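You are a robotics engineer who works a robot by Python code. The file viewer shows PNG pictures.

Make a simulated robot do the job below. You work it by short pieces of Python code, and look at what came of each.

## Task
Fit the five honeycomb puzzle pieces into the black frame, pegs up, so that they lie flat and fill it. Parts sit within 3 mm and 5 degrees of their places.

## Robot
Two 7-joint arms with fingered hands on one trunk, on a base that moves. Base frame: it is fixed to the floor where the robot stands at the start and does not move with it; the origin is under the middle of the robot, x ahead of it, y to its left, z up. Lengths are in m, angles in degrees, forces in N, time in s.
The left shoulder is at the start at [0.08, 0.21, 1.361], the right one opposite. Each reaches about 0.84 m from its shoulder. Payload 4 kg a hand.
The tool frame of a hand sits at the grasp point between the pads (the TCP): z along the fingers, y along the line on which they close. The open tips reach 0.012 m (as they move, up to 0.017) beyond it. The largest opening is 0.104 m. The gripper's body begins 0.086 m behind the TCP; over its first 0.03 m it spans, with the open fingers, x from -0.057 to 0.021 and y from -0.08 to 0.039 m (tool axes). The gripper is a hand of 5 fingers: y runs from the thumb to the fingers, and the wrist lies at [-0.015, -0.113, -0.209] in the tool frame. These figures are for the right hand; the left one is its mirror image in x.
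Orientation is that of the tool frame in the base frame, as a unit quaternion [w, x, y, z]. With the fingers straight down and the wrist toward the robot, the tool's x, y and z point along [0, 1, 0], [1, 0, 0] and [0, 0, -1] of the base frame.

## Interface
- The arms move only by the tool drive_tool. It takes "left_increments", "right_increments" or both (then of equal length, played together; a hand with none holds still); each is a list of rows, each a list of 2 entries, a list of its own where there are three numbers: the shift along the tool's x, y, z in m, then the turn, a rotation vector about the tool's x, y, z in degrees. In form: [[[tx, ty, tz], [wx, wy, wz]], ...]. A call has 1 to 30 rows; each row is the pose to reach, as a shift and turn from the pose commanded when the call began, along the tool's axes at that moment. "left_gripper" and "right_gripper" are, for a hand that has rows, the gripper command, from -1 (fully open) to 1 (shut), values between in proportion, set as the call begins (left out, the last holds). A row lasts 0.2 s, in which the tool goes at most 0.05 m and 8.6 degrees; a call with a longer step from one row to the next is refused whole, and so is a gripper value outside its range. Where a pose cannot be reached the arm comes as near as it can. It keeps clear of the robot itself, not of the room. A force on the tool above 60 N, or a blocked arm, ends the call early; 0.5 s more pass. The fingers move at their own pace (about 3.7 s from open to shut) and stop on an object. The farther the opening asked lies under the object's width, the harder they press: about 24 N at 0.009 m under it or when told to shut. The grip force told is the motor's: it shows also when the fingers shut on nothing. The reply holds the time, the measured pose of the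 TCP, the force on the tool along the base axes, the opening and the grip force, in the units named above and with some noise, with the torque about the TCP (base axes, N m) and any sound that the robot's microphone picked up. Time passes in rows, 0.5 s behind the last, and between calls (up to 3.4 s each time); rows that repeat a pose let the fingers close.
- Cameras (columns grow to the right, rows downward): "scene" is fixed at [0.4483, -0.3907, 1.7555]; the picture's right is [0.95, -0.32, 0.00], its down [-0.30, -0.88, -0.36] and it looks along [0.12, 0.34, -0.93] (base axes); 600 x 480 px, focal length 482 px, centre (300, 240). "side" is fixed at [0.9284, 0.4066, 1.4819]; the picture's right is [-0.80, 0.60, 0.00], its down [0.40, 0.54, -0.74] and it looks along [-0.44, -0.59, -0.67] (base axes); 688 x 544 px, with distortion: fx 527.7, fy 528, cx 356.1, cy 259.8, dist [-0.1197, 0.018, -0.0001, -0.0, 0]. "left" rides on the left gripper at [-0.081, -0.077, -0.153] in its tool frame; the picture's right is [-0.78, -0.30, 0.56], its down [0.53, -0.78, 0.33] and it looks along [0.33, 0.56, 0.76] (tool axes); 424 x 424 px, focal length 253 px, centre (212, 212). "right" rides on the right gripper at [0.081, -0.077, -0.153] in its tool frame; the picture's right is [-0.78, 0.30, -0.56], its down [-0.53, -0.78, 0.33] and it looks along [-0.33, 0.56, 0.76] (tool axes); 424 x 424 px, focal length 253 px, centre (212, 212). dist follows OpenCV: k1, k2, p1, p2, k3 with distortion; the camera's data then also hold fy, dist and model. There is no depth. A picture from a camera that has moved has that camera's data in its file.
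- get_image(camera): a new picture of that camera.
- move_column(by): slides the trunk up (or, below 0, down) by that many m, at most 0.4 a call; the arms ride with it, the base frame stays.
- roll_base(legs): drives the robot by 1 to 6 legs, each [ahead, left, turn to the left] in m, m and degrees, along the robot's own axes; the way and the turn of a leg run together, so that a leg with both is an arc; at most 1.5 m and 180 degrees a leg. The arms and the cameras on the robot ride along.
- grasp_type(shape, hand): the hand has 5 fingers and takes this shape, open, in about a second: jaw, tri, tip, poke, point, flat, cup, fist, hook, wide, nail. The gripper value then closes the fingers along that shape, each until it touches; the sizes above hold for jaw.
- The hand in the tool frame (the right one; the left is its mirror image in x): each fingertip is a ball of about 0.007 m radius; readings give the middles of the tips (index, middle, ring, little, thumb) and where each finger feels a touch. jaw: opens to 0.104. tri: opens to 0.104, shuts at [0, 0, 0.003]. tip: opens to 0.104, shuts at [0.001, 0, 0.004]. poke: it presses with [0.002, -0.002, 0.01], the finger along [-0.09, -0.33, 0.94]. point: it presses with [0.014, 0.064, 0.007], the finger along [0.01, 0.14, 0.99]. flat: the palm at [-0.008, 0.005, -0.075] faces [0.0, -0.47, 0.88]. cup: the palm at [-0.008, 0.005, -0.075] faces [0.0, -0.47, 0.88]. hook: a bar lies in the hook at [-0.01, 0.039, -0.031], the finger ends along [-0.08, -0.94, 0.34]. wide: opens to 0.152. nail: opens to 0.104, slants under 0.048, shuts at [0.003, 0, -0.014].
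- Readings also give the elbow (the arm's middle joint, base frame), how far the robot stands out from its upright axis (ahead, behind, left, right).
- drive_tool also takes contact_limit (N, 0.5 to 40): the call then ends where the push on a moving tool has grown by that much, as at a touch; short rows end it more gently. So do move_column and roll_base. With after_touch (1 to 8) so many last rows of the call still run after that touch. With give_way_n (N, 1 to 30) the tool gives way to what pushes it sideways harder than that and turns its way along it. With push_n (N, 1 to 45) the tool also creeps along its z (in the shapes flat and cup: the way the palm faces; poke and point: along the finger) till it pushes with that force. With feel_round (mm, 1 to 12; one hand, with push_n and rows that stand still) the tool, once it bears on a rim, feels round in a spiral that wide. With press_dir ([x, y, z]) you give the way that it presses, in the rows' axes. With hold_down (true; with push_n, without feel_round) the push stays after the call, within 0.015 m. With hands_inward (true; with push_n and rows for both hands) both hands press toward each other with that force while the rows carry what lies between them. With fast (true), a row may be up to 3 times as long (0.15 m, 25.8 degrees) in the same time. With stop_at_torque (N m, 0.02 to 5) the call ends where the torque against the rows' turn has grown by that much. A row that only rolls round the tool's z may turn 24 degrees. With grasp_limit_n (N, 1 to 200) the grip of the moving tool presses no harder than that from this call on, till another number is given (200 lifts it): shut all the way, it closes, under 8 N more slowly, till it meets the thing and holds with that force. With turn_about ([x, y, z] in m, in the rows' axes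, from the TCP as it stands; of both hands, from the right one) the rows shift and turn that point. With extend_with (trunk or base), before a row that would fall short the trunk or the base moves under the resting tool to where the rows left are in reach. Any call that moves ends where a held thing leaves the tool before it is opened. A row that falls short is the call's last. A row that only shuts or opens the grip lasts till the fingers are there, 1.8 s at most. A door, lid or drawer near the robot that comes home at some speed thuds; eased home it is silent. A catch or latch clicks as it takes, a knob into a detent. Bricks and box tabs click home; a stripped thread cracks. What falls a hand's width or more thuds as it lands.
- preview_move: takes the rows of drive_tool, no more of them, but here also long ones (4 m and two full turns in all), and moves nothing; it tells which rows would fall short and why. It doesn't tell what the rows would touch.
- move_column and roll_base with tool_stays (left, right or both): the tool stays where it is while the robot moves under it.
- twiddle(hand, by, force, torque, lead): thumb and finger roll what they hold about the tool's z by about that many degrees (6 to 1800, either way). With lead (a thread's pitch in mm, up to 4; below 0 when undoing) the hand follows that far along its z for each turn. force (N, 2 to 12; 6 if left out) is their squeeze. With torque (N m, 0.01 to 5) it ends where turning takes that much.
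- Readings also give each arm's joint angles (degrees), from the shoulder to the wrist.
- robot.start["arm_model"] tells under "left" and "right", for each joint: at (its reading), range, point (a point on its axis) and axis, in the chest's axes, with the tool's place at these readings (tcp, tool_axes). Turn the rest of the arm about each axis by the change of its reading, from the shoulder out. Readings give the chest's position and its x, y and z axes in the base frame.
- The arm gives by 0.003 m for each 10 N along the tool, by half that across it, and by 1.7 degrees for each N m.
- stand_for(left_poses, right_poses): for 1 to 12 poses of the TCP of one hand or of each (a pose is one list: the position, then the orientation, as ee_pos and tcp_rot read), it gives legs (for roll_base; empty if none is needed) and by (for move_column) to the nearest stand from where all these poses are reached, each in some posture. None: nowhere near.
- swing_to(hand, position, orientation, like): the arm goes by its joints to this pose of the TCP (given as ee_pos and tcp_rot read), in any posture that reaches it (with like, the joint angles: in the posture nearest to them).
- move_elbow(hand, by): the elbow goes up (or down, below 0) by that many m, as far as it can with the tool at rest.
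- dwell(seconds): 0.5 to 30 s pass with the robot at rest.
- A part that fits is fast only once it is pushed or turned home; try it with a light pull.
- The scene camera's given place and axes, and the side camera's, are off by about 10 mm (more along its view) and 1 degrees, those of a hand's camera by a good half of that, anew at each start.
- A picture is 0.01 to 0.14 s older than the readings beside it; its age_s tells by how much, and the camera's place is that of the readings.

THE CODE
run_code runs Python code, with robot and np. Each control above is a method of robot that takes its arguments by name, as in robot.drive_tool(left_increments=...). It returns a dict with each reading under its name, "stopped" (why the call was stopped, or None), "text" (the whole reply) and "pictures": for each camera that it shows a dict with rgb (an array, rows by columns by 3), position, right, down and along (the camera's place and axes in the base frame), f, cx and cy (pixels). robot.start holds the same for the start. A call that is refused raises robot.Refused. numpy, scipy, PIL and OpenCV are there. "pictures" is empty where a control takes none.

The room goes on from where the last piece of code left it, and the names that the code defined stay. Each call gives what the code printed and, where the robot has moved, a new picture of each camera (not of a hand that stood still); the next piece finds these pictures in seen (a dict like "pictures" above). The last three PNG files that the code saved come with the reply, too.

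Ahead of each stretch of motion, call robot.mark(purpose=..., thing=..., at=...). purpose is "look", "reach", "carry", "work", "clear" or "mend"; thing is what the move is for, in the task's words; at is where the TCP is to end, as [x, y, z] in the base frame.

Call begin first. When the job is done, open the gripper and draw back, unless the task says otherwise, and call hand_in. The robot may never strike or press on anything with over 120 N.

Request:
begin()

```text
The code runs in /workdir/runs/start0.
time_s: 0.0
left_ee_pos: [0.559, 0.0328, 1.0574]
left_tcp_rot: [-0.001, 0.707, 0.707, 0.001]
left_ft_force: [0.0, -0.7, 0.4]
left_torque: [-0.02, 0.0, 0.0]
left_opening: 0.1036
left_finger_force: 0.0
left_shape: jaw
left_fingertips: [[-0.0058, 0.0579, 0.0028], [0.0114, 0.0589, 0.0042], [0.0276, 0.0603, -0.0001], [0.043, 0.0567, -0.0195], [0.001, -0.0601, 0.0016]]
left_joint angles: [-20.1, 33.5, -5.5, 86.8, -12.1, -86.3, 22.6]
left_elbow: [0.2213, 0.1611, 1.1012]
right_ee_pos: [0.3504, -0.346, 1.104]
right_tcp_rot: [0.0, 0.707, 0.707, -0.001]
right_ft_force: [-0.8, -0.2, 0.5]
right_torque: [0.03, 0.0, 0.0]
right_opening: 0.1034
right_finger_force: 0.1
right_shape: jaw
right_fingertips: [[0.006, 0.0578, 0.0031], [-0.011, 0.0596, 0.0036], [-0.0281, 0.0587, -0.0001], [-0.0434, 0.0563, -0.0192], [0.0005, -0.059, 0.0027]]
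right_joint angles: [28.1, 13.9, 17.4, 129.1, 23.6, -113.3, -30.9]
right_elbow: [0.129, -0.2303, 1.0663]
trunk travel left (down, up): [-0.736, 0.104]
robot x, y, heading: [0.0034, 0.0016, -0.1]
stands out: [0.636, 0.27, 0.292, 0.41]
chest position: [0.004, -0.0012, 1.3599]
chest axes: [[1.0, 0.0, -0.0022], [0.0, 1.0, 0.0007], [0.0022, -0.0007, 1.0]]
at 0 s; pictures: scene, right, left, side
```

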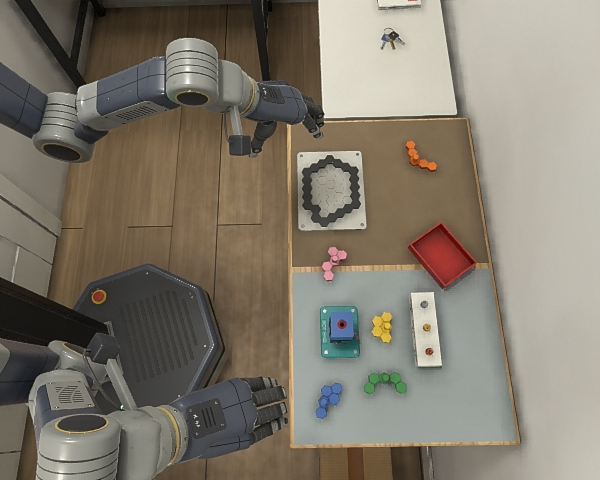

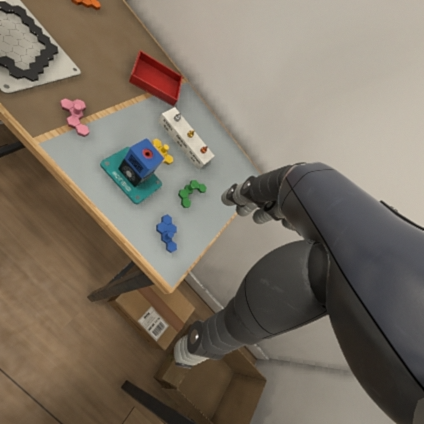

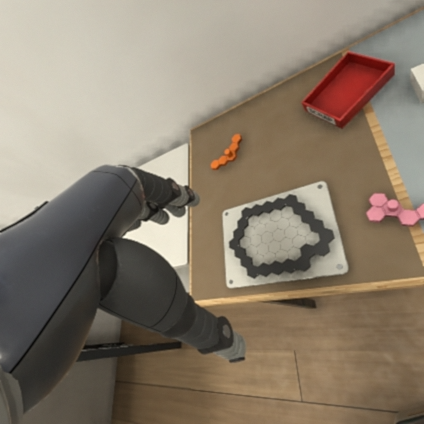

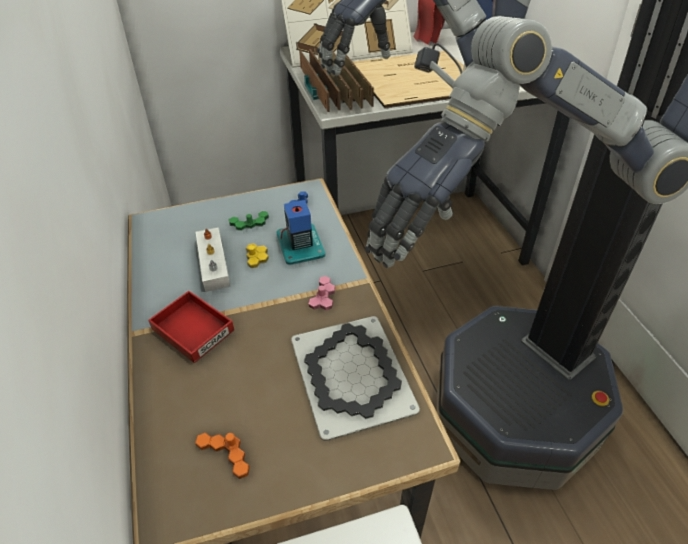

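```python
import cv2, os, json
from PIL import Image
print(os.getcwd())
S=robot.start
print(S.keys())
for k,p in S['pictures'].items():
    print(k,{a:(b if a!='rgb' else b.shape) for a,b in p.items()})
print(S['arm_model'])
P0=S['pictures']
def crop(p,x0,y0,x1,y1,s,name):
    im=p['rgb'] if isinstance(p,dict) else p
    c=cv2.resize(im[y0:y1,x0:x1],None,fx=s,fy=s,interpolation=cv2.INTER_CUBIC)
    Image.fromarray(c).save(name)
crop(P0['scene'],280,120,460,300,6,'a.png')
crop(P0['side'],280,260,440,450,6,'b.png')
crop(P0['left'],200,120,424,300,5,'c.png')
```

```text
/workdir/runs/start0
dict_keys(['stopped', 'text', 'time_s', 'left_ee_pos', 'left_tcp_rot', 'left_ft_force', 'left_torque', 'left_opening', 'left_finger_force', 'left_shape', 'left_fingertips', 'left_joint angles', 'left_elbow', 'right_ee_pos', 'right_tcp_rot', 'right_ft_force', 'right_torque', 'right_opening', 'right_finger_force', 'right_shape', 'right_fingertips', 'right_joint angles', 'right_elbow', 'trunk travel left (down, up)', 'robot x, y, heading', 'stands out', 'chest position', 'chest axes', 'pictures', 'arm_model'])
scene {'position': array([ 0.4483, -0.3907,  1.7555]), 'right': array([ 0.9458, -0.3246,  0.    ]), 'down': array([-0.3032, -0.8835, -0.3571]), 'along': array([ 0.1159,  0.3377, -0.9341]), 'f': 481.5, 'cx': 300.0, 'cy': 240.0, 'age_s': 0.024, 'rgb': (480, 600, 3)}
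right {'position': array([ 0.2753, -0.2665,  1.2565]), 'right': array([ 0.2959, -0.7769,  0.5557]), 'down': array([-0.7772, -0.5341, -0.3328]), 'along': array([ 0.5554, -0.3335, -0.7618]), 'f': 253.3, 'cx': 212.0, 'cy': 212.0, 'age_s': 0.025, 'rgb': (424, 424, 3)}
left {'position': array([ 0.4832, -0.0488,  1.2118]), 'right': array([-0.2967, -0.7749, -0.5581]), 'down': array([-0.7779,  0.5351, -0.3294]), 'along': array([ 0.5539,  0.3363, -0.7616]), 'f': 253.3, 'cx': 212.0, 'cy': 212.0, 'age_s': 0.04, 'rgb': (424, 424, 3)}
side {'position': array([0.9284, 0.4066, 1.4819]), 'right': array([-0.8002,  0.5998,  0.    ]), 'down': array([ 0.4029,  0.5375, -0.7408]), 'along': array([-0.4443, -0.5927, -0.6717]), 'f': 527.7, 'cx': 356.1, 'cy': 259.8, 'fy': 528.0, 'dist': array([-1.197e-01,  1.800e-02, -1.000e-04, -0.000e+00,  0.000e+00]), 'model': 'radial', 'age_s': 0.019, 'rgb': (544, 688, 3)}
{'left': {'at': [-20.08, 33.55, -5.46, 86.8, -12.08, -86.27, 22.64], 'range': [[-107.0, 107.0], [-66.0, 124.0], [-147.0, 147.0], [2.0, 147.0], [-164.0, 164.0], [-115.0, 115.0], [-172.0, 172.0]], 'point': [[0.0769, 0.2111, 0.0701], [0.0771, 0.211, 0.0001], [0.1239, 0.1939, -0.0748], [0.2184, 0.1614, -0.2606], [0.2831, 0.1279, -0.1949], [0.4408, 0.0496, -0.0919], [0.4831, 0.0496, -0.1477]], 'axis': [[-0.0022, 0.0007, 1.0], [-0.3433, -0.9392, 0.0], [-0.5209, 0.1903, 0.8322], [-0.4161, -0.9078, -0.0528], [-0.7732, 0.3838, -0.5047], [-0.3068, -0.9231, -0.232], [-0.6041, 0.0004, 0.7969]], 'slides': [False, False, False, False, False, False, False], 'tcp': [0.5549, 0.0345, -0.3008], 'tool_axes': [[0.0, 1.0, -0.0005], [1.0, 0.0, 0.0029], [0.0029, -0.0005, -1.0]]}, 'right': {'at': [28.09, 13.9, 17.42, 129.14, 23.6, -113.29, -30.88], 'range': [[-107.0, 107.0], [-66.0, 124.0], [-147.0, 147.0], [2.0, 147.0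], [-164.0, 164.0], [-115.0, 115.0], [-172.0, 172.0]], 'point': [[0.0769, -0.2089, 0.0704], [0.0771, -0.209, 0.0004], [0.0963, -0.2192, -0.0869], [0.1278, -0.2291, -0.2953], [0.1532, -0.2638, -0.2071], [0.2326, -0.3599, -0.0456], [0.2749, -0.3599, -0.1014]], 'axis': [[0.0022, -0.0007, -1.0], [-0.4708, -0.8822, -0.0004], [0.214, -0.1138, -0.9702], [-0.7054, -0.705, -0.0729], [0.389, -0.4711, 0.7917], [-0.4092, -0.8583, -0.3096], [0.6044, -0.0008, -0.7967]], 'slides': [False, False, False, False, False, False, False], 'tcp': [0.3467, -0.345, -0.2545], 'tool_axes': [[0.0004, 1.0, -0.0007], [1.0, -0.0004, 0.0032], [0.0032, -0.0007, -1.0]]}}
at 0 s; pictures: a.png, b.png, c.png
```

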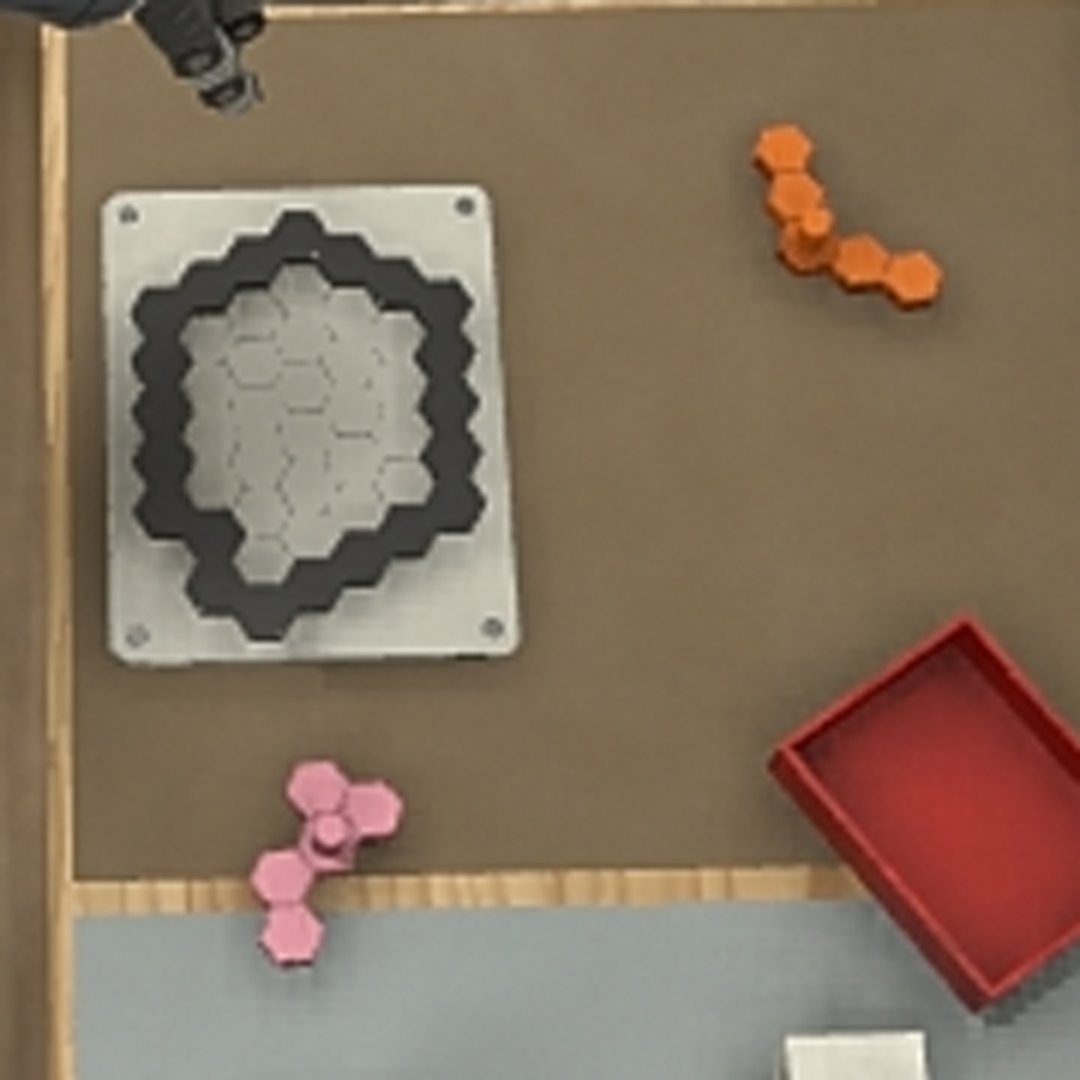

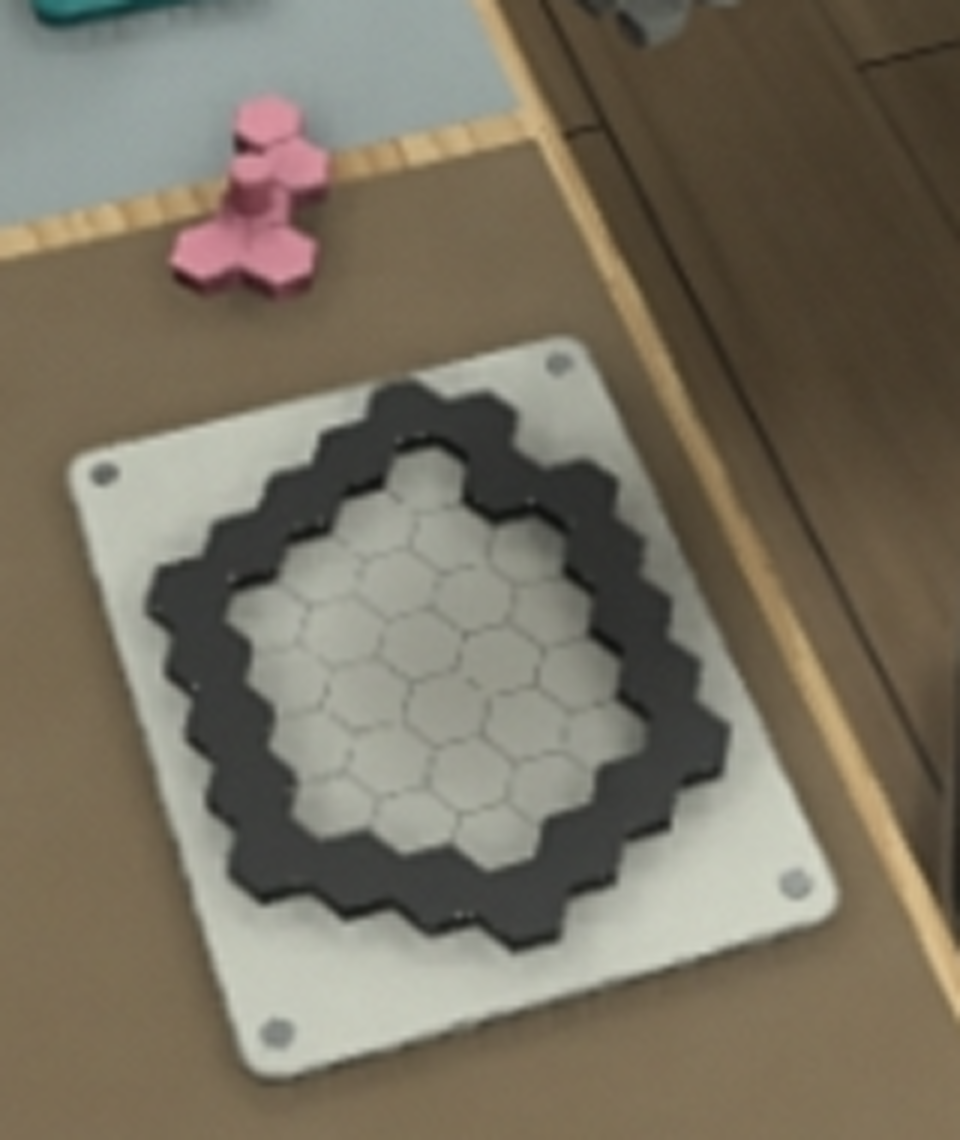

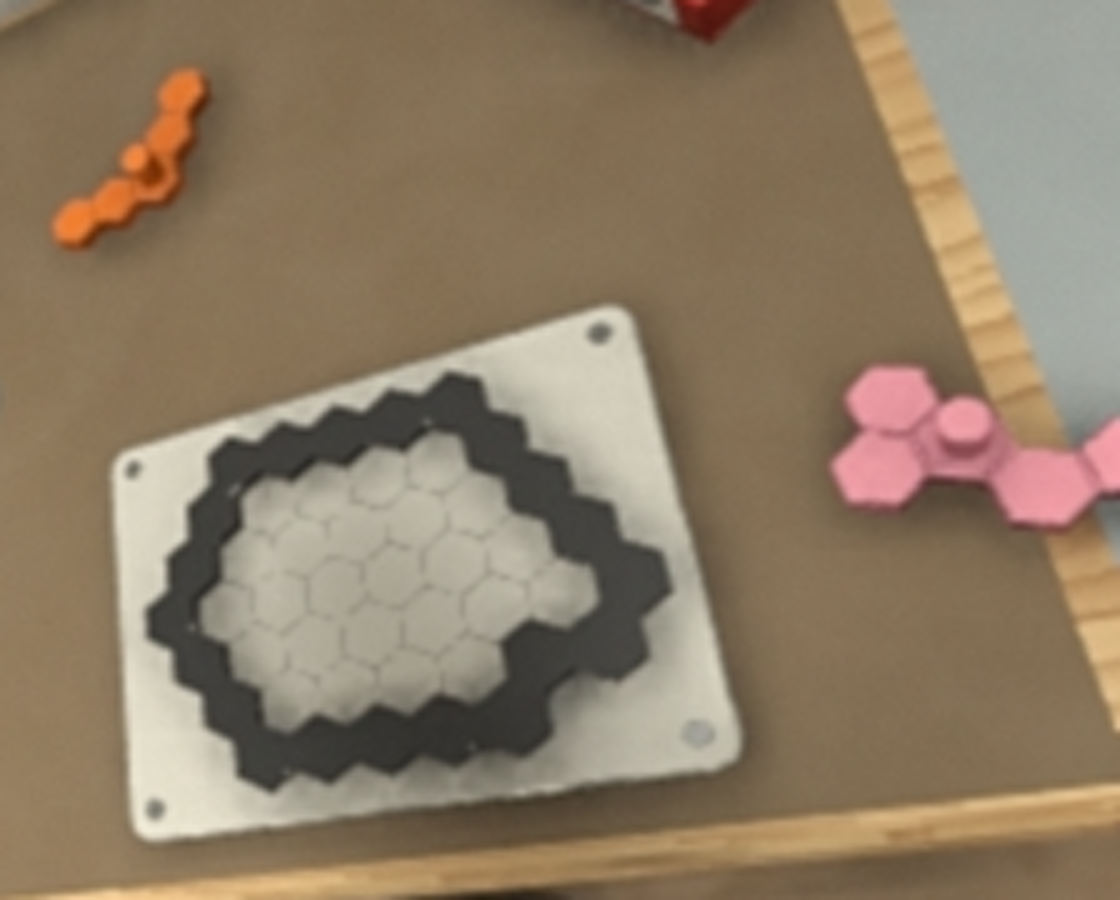

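```python
def avg(cam,n=8):
    ims=[];p=None
    for i in range(n):
        r=robot.get_image(camera=cam)
        p=r['pictures'][cam]; ims.append(p['rgb'].astype(np.float32))
    p=dict(p); p['rgbf']=np.mean(ims,0); p['rgb']=np.clip(p['rgbf']+.5,0,255).astype(np.uint8)
    p['sd']=np.std(ims,0).mean()
    return p,r
A0={}
for c in ['scene','side','left','right']:
    A0[c],r=avg(c); print(c,A0[c]['sd'],A0[c]['position'],A0[c]['along'])
print(r['text'])
crop(A0['scene'],300,280,460,440,7,'a.png')
crop(A0['side'],180,170,350,320,7,'b.png')
crop(A0['right'],50,90,230,270,6,'c.png')
```

```text
scene 0.6950158 [ 0.4483 -0.3907  1.7555] [ 0.1159  0.3377 -0.9341]
side 0.7016035 [0.9284 0.4066 1.4819] [-0.4443 -0.5927 -0.6717]
left 5.1526217 [ 0.4832 -0.0488  1.2118] [ 0.5539  0.3363 -0.7616]
right 4.0926337 [ 0.2753 -0.2665  1.2565] [ 0.5554 -0.3335 -0.7618]
taken
at 0 s; pictures: a.png, b.png, c.png
```

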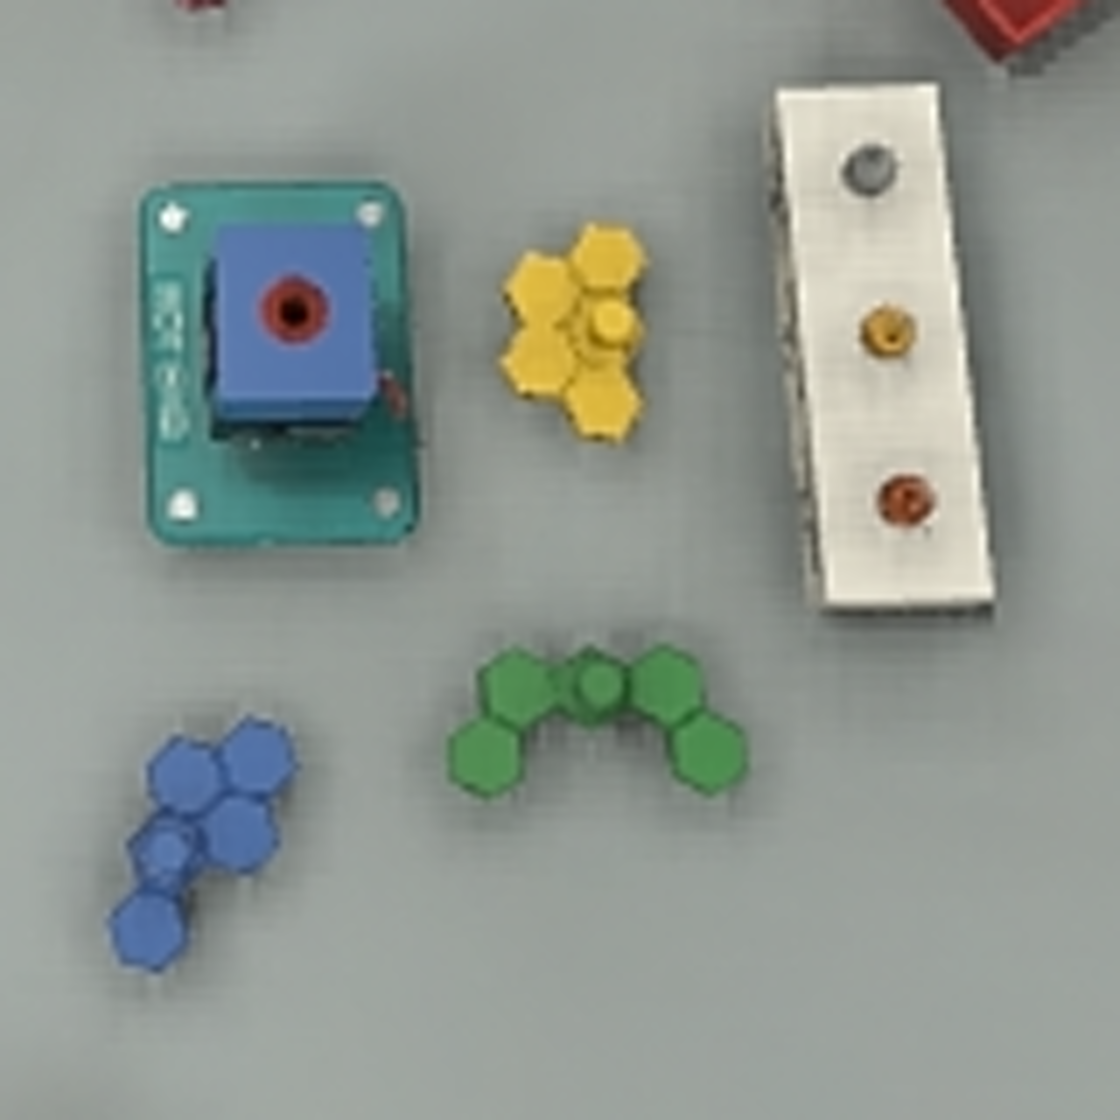

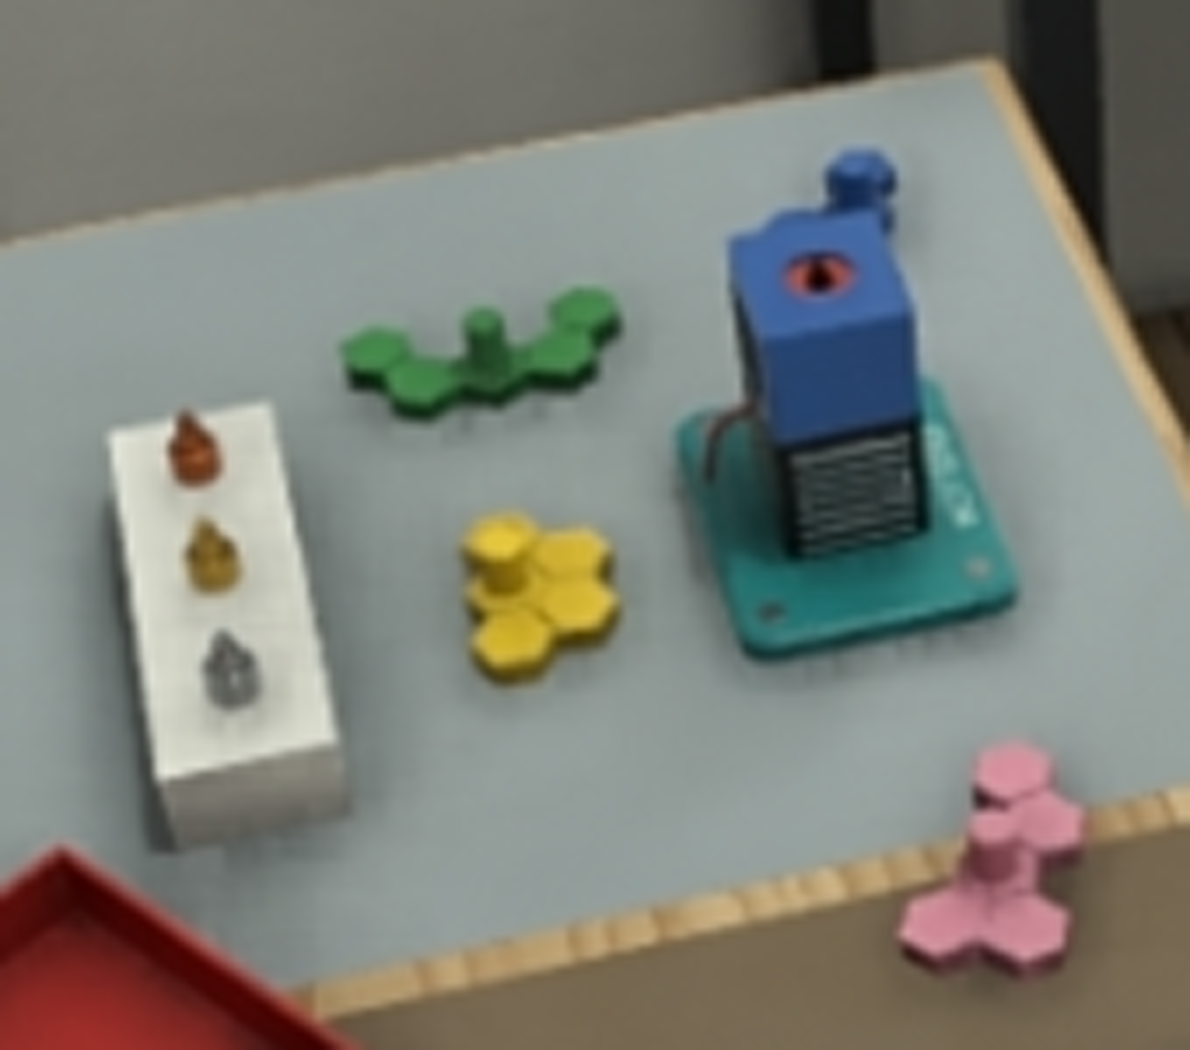

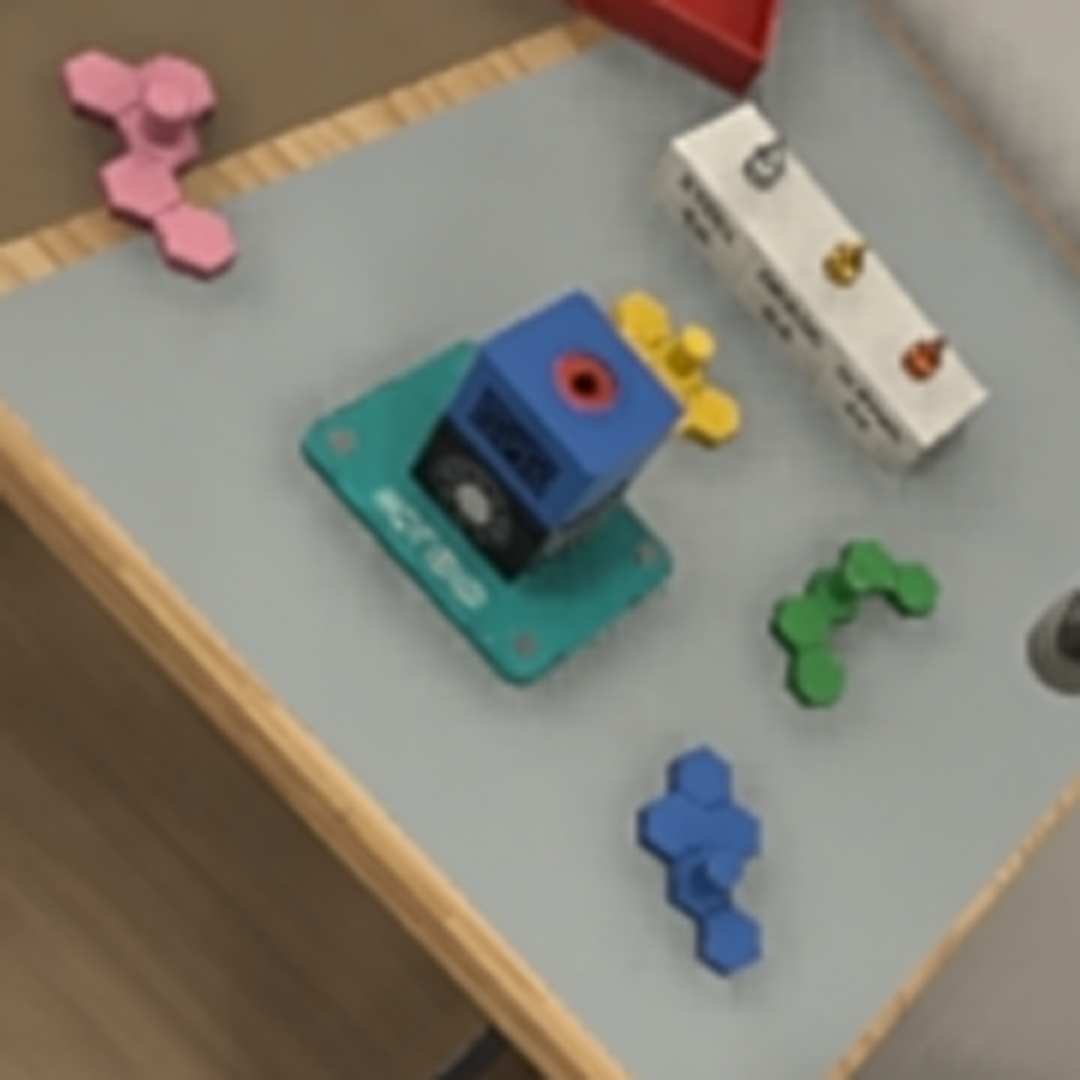

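```python
from scipy.spatial.transform import Rotation as Ro
from scipy.optimize import least_squares
np.set_printoptions(precision=4,suppress=True,linewidth=160)
def camR(p):
    M=np.array([p['right'],p['down'],p['along']]).T
    u,_,vt=np.linalg.svd(M); return u@vt
def mkcam(p,d=np.zeros(6)):
    R=camR(p); t=np.array(p['position'])+R@d[:3]; R=R@Ro.from_rotvec(d[3:6]).as_matrix()
    return dict(R=R,t=t,f=p['f'],fy=p.get('fy',p['f']),cx=p['cx']-.5,cy=p['cy']-.5,dist=p.get('dist',None))
def proj(c,X):
    Y=(np.atleast_2d(X)-c['t'])@c['R']; x=Y[:,0]/Y[:,2]; y=Y[:,1]/Y[:,2]
    if c['dist'] is not None:
        k1,k2,p1,p2,k3=c['dist']; r=x*x+y*y; g=1+k1*r+k2*r*r
        x,y=x*g+2*p1*x*y+p2*(r+2*x*x),y*g+p1*(r+2*y*y)+2*p2*x*y
    return np.c_[c['f']*x+c['cx'],c['fy']*y+c['cy']]
def ray(c,uv):
    x=(uv[0]-c['cx'])/c['f']; y=(uv[1]-c['cy'])/c['fy']
    if c['dist'] is not None:
        k1,k2=c['dist'][:2]; x0,y0=x,y
        for i in range(20):
            r=x*x+y*y; g=1+k1*r+k2*r*r; x,y=x0/g,y0/g
    return c['R']@np.array([x,y,1])
def onz(c,uv,z):
    d=ray(c,uv); return c['t']+d*(z-c['t'][2])/d[2]
def U(cr,X,Y): return ((X+.5)/cr[2]-.5+cr[0],(Y+.5)/cr[2]-.5+cr[1])
obs=[]
def add(cam,cr,**k):
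    for n,v in k.items(): obs.append((cam,n,U(cr,*v)))
add('scene',(280,120,6),sTL=(128,214),sTR=(465,206),sBL=(137,635),sBR=(492,627),pA=(317,788),pB=(373,809),pP=(330,831),pD=(282,878),pE=(292,935),o1=(783,148),o2=(795,195),oP=(815,222),o4=(860,259),o5=(914,275))
add('side',(280,260,6),sBR=(104,472),sBL=(559,364),sTL=(795,884),sTR=(278,1033))
add('left',(200,120,5),sTR=(133,468),sBR=(599,332),sBL=(698,733),sTL=(154,808),pA=(878,470),pB=(890,399),pP=(965,420),pD=(1043,487),o1=(74,222),o2=(115,198),oP=(136,158),o4=(168,133),o5=(181,91))
add('scene',(300,280,7),hTL=(173,216),hTR=(371,212),hBL=(182,505),hBR=(387,500),hole=(294,311),g1=(485,758),g2=(517,687),gP=(601,684),g4=(665,683),g5=(710,754),y1=(609,258),y2=(541,289),y3=(537,363),y4=(604,404),yP=(612,321),b1=(258,755),b2=(186,775),b3=(240,835),bP=(166,850),b5=(148,930),w1=(778,90),w2=(937,85),w3=(993,598),w4=(823,604))
add('side',(180,170,7),hTR=(769,610),hTL=(977,568),hole=(818,275),pA=(1027,925),pB=(942,925),pP=(992,828),pD=(1045,820),pE=(1013,768),g1=(585,308),g2=(560,350),gP=(483,320),g4=(420,378),g5=(375,348),y1=(512,640),y2=(579,600),y3=(573,550),w1=(336,742),w2=(158,778),w3=(110,433),w4=(270,404))
add('right',(50,90,6),hTL=(342,440),hBL=(525,643),hBR=(646,553),hole=(585,382),pA=(100,82),pP=(168,97),pD=(140,183),pE=(197,237),g1=(818,677),g2=(805,620),g5=(912,587),y1=(642,317),yP=(697,343),y4=(712,412),b1=(703,775),b2=(672,825),bP=(722,866),b5=(731,938),w1=(672,143),w2=(750,102),w3=(987,397),w4=(922,447))
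names=sorted(set(o[1] for o in obs)); cams=['scene','side','left','right']
X0=np.array([onz(mkcam(A0[[o for o in obs if o[1]==n][0][0]]),[o for o in obs if o[1]==n][0][2],0.8) for n in names])
sig={'scene':np.r_[.006,.006,.01,[np.radians(.7)]*3],'side':np.r_[.006,.006,.01,[np.radians(.7)]*3],'left':np.r_[.0035,.0035,.005,[np.radians(.4)]*3],'right':np.r_[.0035,.0035,.005,[np.radians(.4)]*3]}
def res(x):
    C={c:mkcam(A0[c],x[6*i:6*i+6]) for i,c in enumerate(cams)}; X=x[24:].reshape(-1,3)
    r=[(proj(C[c],X[names.index(n)])[0]-uv)/.35 for c,n,uv in obs]
    return np.r_[np.concatenate(r),np.concatenate([x[6*i:6*i+6]/sig[c] for i,c in enumerate(cams)])]
s=least_squares(res,np.r_[np.zeros(24),X0.ravel()],loss='soft_l1',x_scale=.01)
cov=np.linalg.inv(s.jac.T@s.jac); sd=np.sqrt(np.diag(cov))
print(np.sqrt(np.mean(s.fun[:-24]**2))*.35)
D={c:s.x[6*i:6*i+6] for i,c in enumerate(cams)}
for c in cams: print(c,D[c][:3],np.degrees(D[c][3:]))
PT=dict(zip(names,s.x[24:].reshape(-1,3)))
for i,n in enumerate(names): print(n,PT[n],sd[24+3*i:27+3*i])
```

```text
0.11560046899424802
scene [-0.0022  0.0007 -0.0293] [-0.5149 -0.5504  1.023 ]
side [ 0.0039 -0.0005 -0.0018] [-0.5037 -0.2907 -0.0401]
left [ 0.0017 -0.001  -0.0013] [ 0.1258  0.1917 -0.1258]
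right [-0.0015 -0.0022  0.0034] [-0.0644 -0.3169  0.0972]
b1 [ 0.5136 -0.3671  0.8249] [0.0041 0.0046 0.0064]
b2 [ 0.4933 -0.3655  0.8237] [0.004  0.0046 0.0065]
b3 [ 0.5034 -0.3841  0.7971] [ 37322.1135  10042.7197 605395.6359]
b5 [ 0.4699 -0.3988  0.8241] [0.004  0.0048 0.0065]
bP [ 0.481  -0.3816  0.8413] [0.004  0.0047 0.0063]
g1 [ 0.571  -0.3884  0.8244] [0.0043 0.0048 0.0064]
g2 [ 0.5867 -0.3745  0.8255] [0.0043 0.0047 0.0063]
g4 [ 0.6251 -0.387   0.8255] [0.0045 0.0048 0.0064]
g5 [ 0.629  -0.408   0.8247] [0.0046 0.005  0.0064]
gP [ 0.6057 -0.3816  0.8407] [0.0044 0.0047 0.0062]
hBL [ 0.5177 -0.298   0.8286] [0.004  0.0041 0.0063]
hBR [ 0.5718 -0.3159  0.8273] [0.0042 0.0043 0.0063]
hTL [ 0.544  -0.2214  0.8276] [0.004  0.0038 0.006 ]
hTR [ 0.5977 -0.2395  0.8288] [0.0042 0.0039 0.006 ]
hole [ 0.557  -0.2693  0.9022] [0.0038 0.0038 0.0053]
o1 [0.8637 0.0711 0.8258] [0.0063 0.0047 0.0065]
o2 [0.8587 0.0498 0.8276] [0.0062 0.0045 0.0064]
o4 [0.8705 0.0171 0.8271] [0.0063 0.0044 0.0064]
o5 [0.8867 0.0042 0.8261] [0.0065 0.0044 0.0064]
oP [0.8547 0.0304 0.8424] [0.0061 0.0044 0.0062]
pA [ 0.6052 -0.108   0.8255] [0.0041 0.0037 0.0058]
pB [ 0.6212 -0.1217  0.8244] [0.0042 0.0037 0.0058]
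pD [ 0.5817 -0.1347  0.8258] [0.004  0.0036 0.0058]
pE [ 0.5776 -0.1552  0.8253] [0.0041 0.0037 0.0058]
pP [ 0.6014 -0.1285  0.8408] [0.0041 0.0036 0.0056]
sBL [ 0.5657 -0.0313  0.8222] [0.004  0.0037 0.0058]
sBR [ 0.6864 -0.0722  0.8238] [0.0046 0.0038 0.0057]
sTL [0.6212 0.1319 0.8231] [0.0043 0.0045 0.0057]
sTR [0.7421 0.0908 0.8234] [0.005  0.0044 0.0056]
w1 [ 0.7173 -0.2487  0.8429] [0.0049 0.0041 0.0057]
w2 [ 0.7597 -0.2627  0.8443] [0.0052 0.0042 0.0057]
w3 [ 0.7135 -0.3969  0.843 ] [0.005  0.0049 0.0061]
w4 [ 0.6712 -0.3826  0.8418] [0.0048 0.0048 0.0061]
y1 [ 0.6568 -0.2739  0.8251] [0.0046 0.0041 0.006 ]
y2 [ 0.6351 -0.2759  0.8261] [0.0044 0.0041 0.006 ]
y3 [ 0.6262 -0.2949  0.8257] [0.0044 0.0042 0.0061]
y4 [ 0.6393 -0.3115  0.8257] [0.0046 0.0043 0.0063]
yP [ 0.6469 -0.2931  0.8423] [0.0045 0.0042 0.0061]
at 0 s; pictures: none, as the robot has not moved
```

```python
C0={c:mkcam(A0[c],D[c]) for c in cams}
def ortho(p,c,cen,half,z,res=0.0003,ang=0):
    n=int(2*half/res); g=(np.arange(n)-n/2+.5)*res
    a,b=np.meshgrid(g,-g)  # a right = +x', b up = +y'
    ca,sa=np.cos(ang),np.sin(ang)
    X=np.c_[cen[0]+(ca*a-sa*b).ravel(),cen[1]+(sa*a+ca*b).ravel(),np.full(n*n,z)]
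    uv=proj(c,X).reshape(n,n,2).astype(np.float32)
    return cv2.remap(p['rgb'],uv[...,0],uv[...,1],cv2.INTER_CUBIC)
fc=np.mean([PT[k] for k in ['sTL','sTR','sBL','sBR']],0); v=PT['sTR']-PT['sTL']+PT['sBR']-PT['sBL']; fa=np.arctan2(v[1],v[0]); print(fc,np.degrees(fa))
ims=[ortho(A0[c],C0[c],fc,.1,.823,.0003,fa) for c in ['scene','side','left']]
Image.fromarray(np.hstack(ims)).save('a.png')
crop(A0['side'],185,415,265,490,12,'b.png')
```

```text
[0.6539 0.0298 0.8231] -18.759289901382708
at 0 s; pictures: a.png, b.png
```

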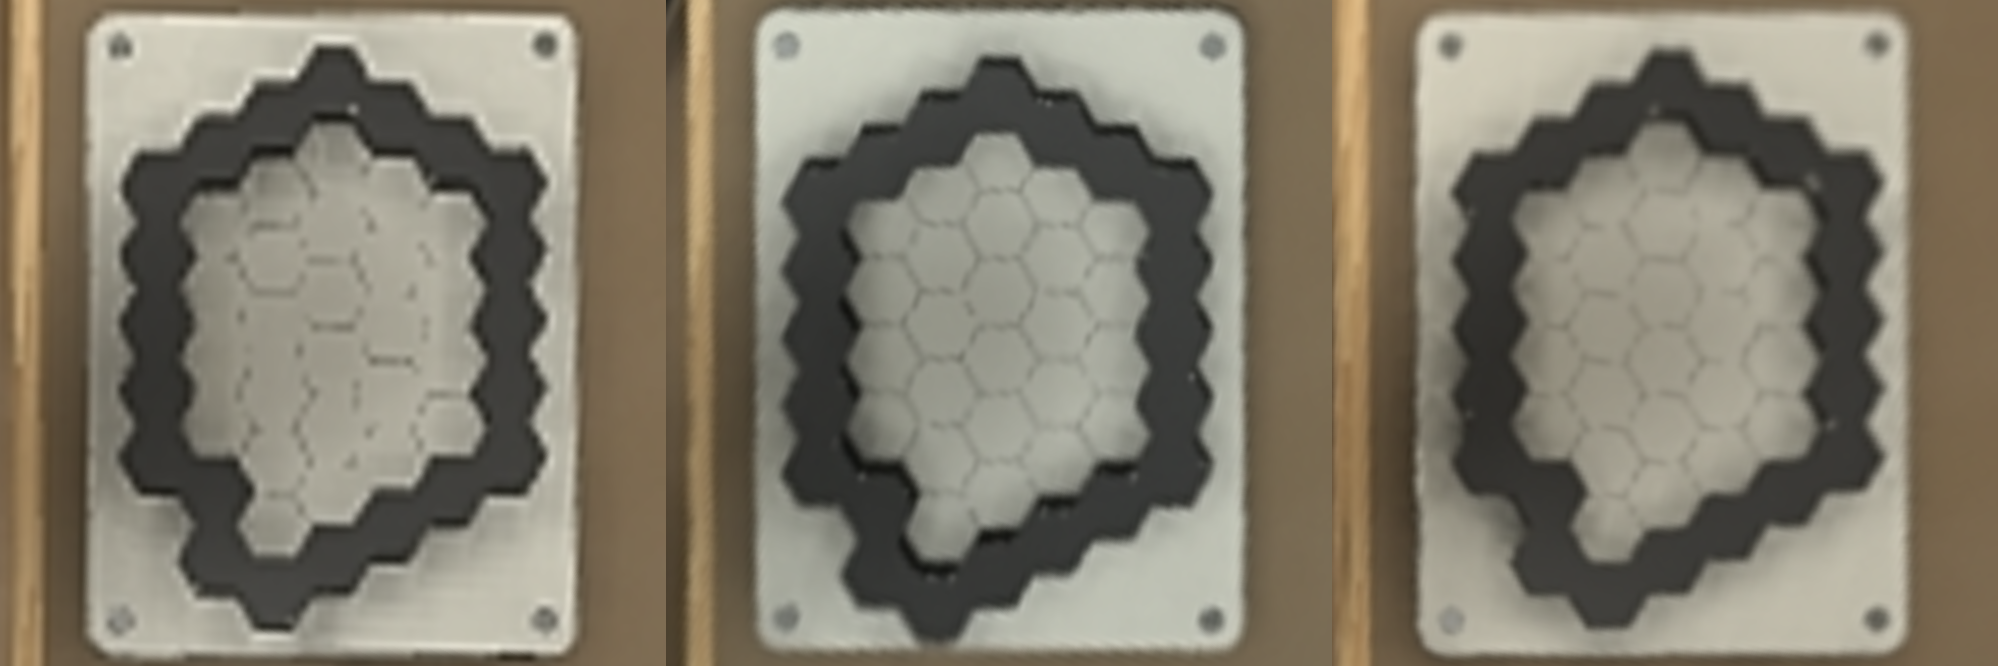

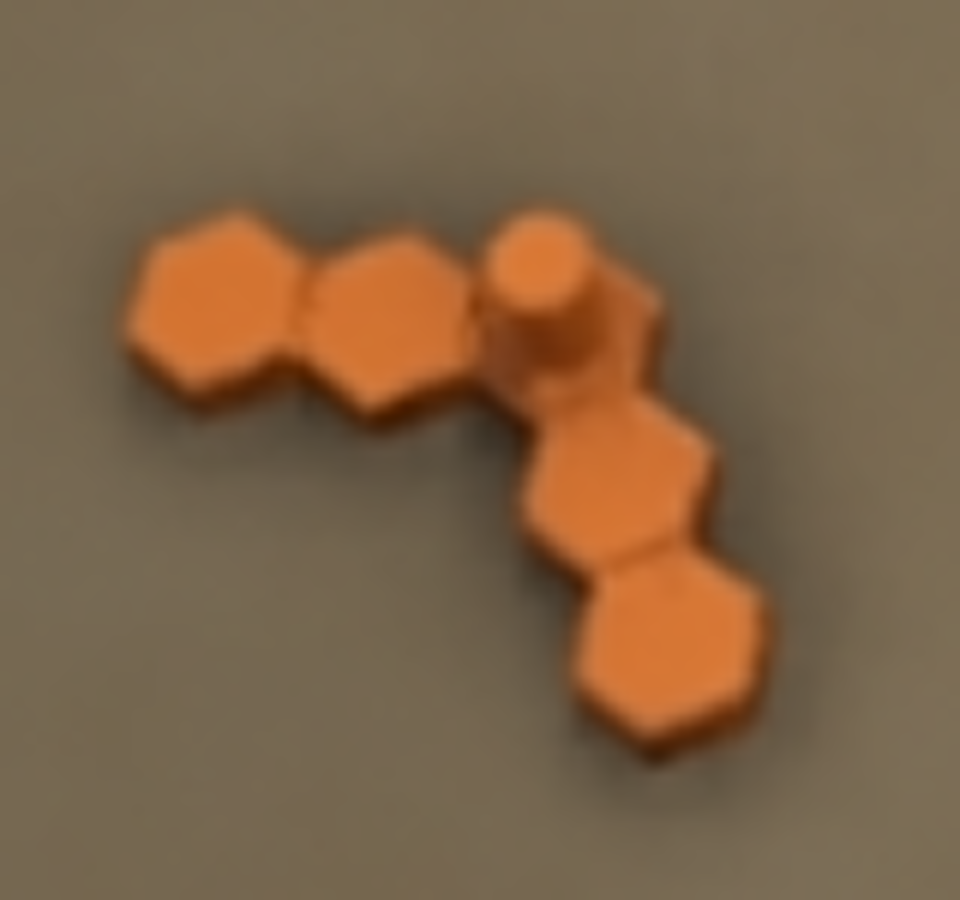

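```python
PT['b3']=onz(C0['scene'],U((300,280,7),240,835),.8245)
pit=.0202
# axial lattice: cell (i,j) -> i*e1+j*e2, e1 at 0 deg, e2 at 60 deg (in units of pitch)
E=np.array([[1,0],[.5,np.sqrt(3)/2]])
def R2(a): return np.array([[np.cos(a),-np.sin(a)],[np.sin(a),np.cos(a)]])
pcs={'pink':('pP',['pA','pB','pD','pE']),'orange':('oP',['o1','o2','o4','o5']),'green':('gP',['g1','g2','g4','g5']),'yellow':('yP',['y1','y2','y3','y4']),'blue':('bP',['b1','b2','b3','b5'])}
PC={}
for n,(pg,cs) in pcs.items():
    Q=np.array([PT[c][:2]-PT[pg][:2] for c in cs]); best=None
    for a in np.arange(-30,30,.1):
        q=Q@R2(np.radians(a))/pit; ij=np.round(q@np.linalg.inv(E)); e=np.linalg.norm(ij@E-q)
        if best is None or e<best[0]: best=(e,a,ij)
    PC[n]=dict(cells=[(0,0)]+[tuple(int(v) for v in r) for r in best[2]],xy=PT[pg][:2].copy(),ang=np.radians(best[1])); print(n,best[0]*pit,best[1],PC[n])
# frame: lattice angle = fa+30deg ; origin = col0, k=6
fcells=[]
for col,ks in {0:range(0,11,2),-1:range(1,12,2),1:range(1,10,2),2:range(2,9,2),-2:range(2,9,2)}.items():
    for k in ks:
        q=np.array([col*np.sqrt(3)/2,-(k-6)/2])@R2(np.radians(30)); fcells.append(tuple(int(v) for v in np.round(q@np.linalg.inv(E))))
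FR=dict(cells=fcells,xy=fc[:2]+R2(fa)@np.array([0,-(359-332.5)*.0003]),ang=fa+np.radians(30))
def rot60(c,k):
    i,j=c
    for _ in range(k): i,j=-j,i+j
    return (i,j)
fs=set(fcells); print(len(fs))
opts={n:[(k,o,frozenset((rot60(c,k)[0]+o[0],rot60(c,k)[1]+o[1]) for c in P['cells'])) for k in range(6) for o in fcells] for n,P in PC.items()}
opts={n:[t for t in v if t[2]<=fs] for n,v in opts.items()}
sols=[]
def rec(ns,used,cur):
    if not ns: sols.append(dict(cur)); return
    for t in opts[ns[0]]:
        if not t[2]&used: rec(ns[1:],used|t[2],cur+[(ns[0],t)])
rec(list(PC),frozenset(),[])
print(len(sols))
wrap=lambda a:(a+180)%360-180
col={'pink':(240,140,170),'orange':(240,120,30),'green':(50,160,60),'yellow':(240,210,40),'blue':(60,100,220)}
ims=[]
for so in sols:
    im=np.full((500,500,3),255,np.uint8)
    for n,(k,o,cs) in so.items():
        xy=FR['xy']+R2(FR['ang'])@(np.array(o)@E)*pit
        print(n,k,o,xy,'turn',wrap(np.degrees(FR['ang']-PC[n]['ang'])+60*k))
        for c in cs:
            q=R2(FR['ang'])@(np.array(c)@E)*60
            h=np.array([q+34*np.array([np.cos(FR['ang']+np.radians(30+60*i)),np.sin(FR['ang']+np.radians(30+60*i))]) for i in range(6)])
            cv2.fillPoly(im,[np.int32(np.c_[250+h[:,0],250-h[:,1]])],col[n])
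            if c==o: cv2.circle(im,(int(250+q[0]),int(250-q[1])),17,(0,0,0),2)
    ims.append(im); print()
Image.fromarray(np.hstack(ims)).save('a.png')
```

```text
pink 0.0013955196043305034 18.50000000000069 {'cells': [(0, 0), (0, 1), (1, 0), (-1, 0), (-1, -1)], 'xy': array([ 0.6014, -0.1285]), 'ang': np.float64(0.322885911618963)}
orange 0.002417399230070737 19.000000000000696 {'cells': [(0, 0), (0, 2), (0, 1), (1, -1), (2, -2)], 'xy': array([0.8547, 0.0304]), 'ang': np.float64(0.3316125578789348)}
green 0.0012874009297144454 -18.499999999999837 {'cells': [(0, 0), (-1, -1), (-1, 0), (1, 0), (2, -1)], 'xy': array([ 0.6057, -0.3816]), 'ang': np.float64(-0.32288591161894814)}
yellow 0.002039116822341968 4.900000000000496 {'cells': [(0, 0), (0, 1), (-1, 1), (-1, 0), (0, -1)], 'xy': array([ 0.6469, -0.2931]), 'ang': np.float64(0.0855211333477308)}
blue 0.0017911516323896822 -6.199999999999662 {'cells': [(0, 0), (1, 1), (0, 1), (1, 0), (0, -1)], 'xy': array([ 0.481 , -0.3816]), 'ang': np.float64(-0.10821041362364253)}
25
1
pink 4 (1, -1) [0.6646 0.0071] turn -127.2592899013834
orange 4 (0, 3) [0.6708 0.0797] turn -127.7592899013834
green 5 (1, 1) [0.6776 0.0453] turn -30.259289901382886
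yellow 3 (-2, 1) [0.6182 0.0335] turn -173.6592899013832
blue 3 (0, -1) [0.6448 0.0031] turn -162.55928990138307
at 0 s; pictures: a.png
```

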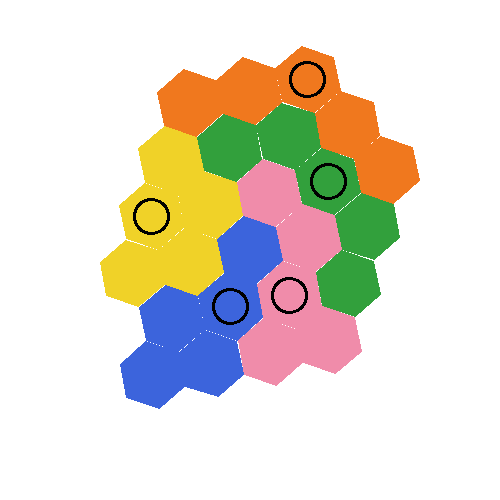

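```python
SOL=sols[0]
AM=S['arm_model']
def rodr(a,t):
    K=np.array([[0,-a[2],a[1]],[a[2],0,-a[0]],[-a[1],a[0],0]]); return np.eye(3)+np.sin(t)*K+(1-np.cos(t))*K@K
AMn={h:dict(at=np.radians(m['at']),rng=np.radians(m['range']),pt=np.array(m['point']),ax=np.array(m['axis'])/np.linalg.norm(m['axis'],axis=1)[:,None],tcp=np.array(m['tcp']),R=np.array(m['tool_axes']).T) for h,m in AM.items()}
def fk(h,q):
    m=AMn[h]; R=np.eye(3); t=np.zeros(3); P=[];A=[]
    for i in range(7):
        p=R@m['pt'][i]+t; a=R@m['ax'][i]; P.append(p);A.append(a)
        Ri=rodr(a,q[i]-m['at'][i]); R=Ri@R; t=Ri@(t-p)+p
    return R@m['tcp']+t,R@m['R'],np.array(P),np.array(A)
Rdown=np.array([[0,1,0],[1,0,0],[0,0,-1.]]).T
def Rz(d): return Ro.from_euler('z',d,degrees=True).as_matrix()
def Rtool(psi): return Rz(psi)@Rdown
def ik(h,p,R,q0,it=40):
    q=q0.copy(); lo,hi=AMn[h]['rng'].T
    for k in range(it):
        x,Rr,P,A=fk(h,q); e=np.r_[p-x,.3*Ro.from_matrix(R@Rr.T).as_rotvec()]
        J=np.vstack([np.cross(A,x-P).T,.3*A.T]); Ji=J.T@np.linalg.inv(J@J.T+1e-4*np.eye(6))
        g=np.exp(-(q-lo)/.25)-np.exp(-(hi-q)/.25)
        dq=Ji@e+((np.eye(7)-Ji@J)@g*.3 if k<it-4 else 0)
        q=np.clip(q+dq*min(1,.4/np.abs(dq).max()),lo,hi)
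    return q,np.linalg.norm(e),np.degrees(min((q-lo).min(),(hi-q).min())),P[3]
for h in ['right']:
  for rel in [(0.45,0.0,-0.45),(0.45,-0.2,-0.45),(0.45,-0.35,-0.45),(0.4,0.1,-0.4),(0.4,0,-0.35),(0.4,-0.2,-0.35),(0.3,-0.3,-0.35)]:
    out={}
    for sg in (1,-1):
        q=AMn[h]['at'].copy()
        for psi in range(30,30+sg*211,sg*15):
            q,e,m,el=ik(h,np.array(rel),Rtool(psi),q,25); out[psi]=int(m) if e<.002 else -1
    print(rel,' '.join(f'{k}:{out[k]}' for k in sorted(out)))
```

```text
(0.45, 0.0, -0.45) -180:-1 -165:-1 -150:-1 -135:11 -120:15 -105:16 -90:14 -75:13 -60:15 -45:20 -30:27 -15:36 0:45 15:52 30:54 45:52 60:47 75:40 90:35 105:31 120:28 135:26 150:23 165:20 180:15 195:10 210:-1 225:-1 240:-1
(0.45, -0.2, -0.45) -180:11 -165:19 -150:22 -135:22 -120:18 -105:11 -90:11 -75:16 -60:25 -45:35 -30:45 -15:46 0:46 15:48 30:44 45:35 60:27 75:20 90:17 105:17 120:21 135:23 150:22 165:20 180:16 195:6 210:-1 225:-1 240:-1
(0.45, -0.35, -0.45) -180:18 -165:21 -150:23 -135:21 -120:18 -105:18 -90:24 -75:32 -60:41 -45:49 -30:51 -15:52 0:48 15:40 30:31 45:24 60:19 75:16 90:16 105:18 120:19 135:17 150:15 165:5 180:-1 195:-1 210:-1 225:-1 240:-1
(0.4, 0.1, -0.4) -180:-1 -165:-1 -150:-1 -135:-1 -120:9 -105:13 -90:15 -75:14 -60:11 -45:11 -30:14 -15:20 0:28 15:36 30:42 45:45 60:45 75:42 90:39 105:37 120:34 135:31 150:27 165:22 180:17 195:12 210:8 225:-1 240:-1
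(0.4, 0, -0.35) -180:-1 -165:3 -150:12 -135:14 -120:18 -105:22 -90:23 -75:18 -60:12 -45:7 -30:9 -15:16 0:24 15:30 30:33 45:32 60:28 75:24 90:22 105:24 120:29 135:30 150:27 165:23 180:19 195:16 210:13 225:11 240:2
(0.4, -0.2, -0.35) -180:17 -165:19 -150:23 -135:26 -120:29 -105:27 -90:10 -75:1 -60:7 -45:16 -30:25 -15:24 0:24 15:26 30:25 45:17 60:10 75:7 90:18 105:28 120:29 135:27 150:24 165:20 180:18 195:16 210:11 225:3 240:-1
(0.3, -0.3, -0.35) -180:26 -165:28 -150:28 -135:0 -120:-1 -105:-1 -90:7 -75:17 -60:15 -45:12 -30:11 -15:12 0:15 15:19 30:10 45:0 60:-1 75:-1 90:7 105:17 120:25 135:28 150:25 165:23 180:21 195:19 210:12 225:5 240:0
at 0 s; pictures: none, as the robot has not moved
```

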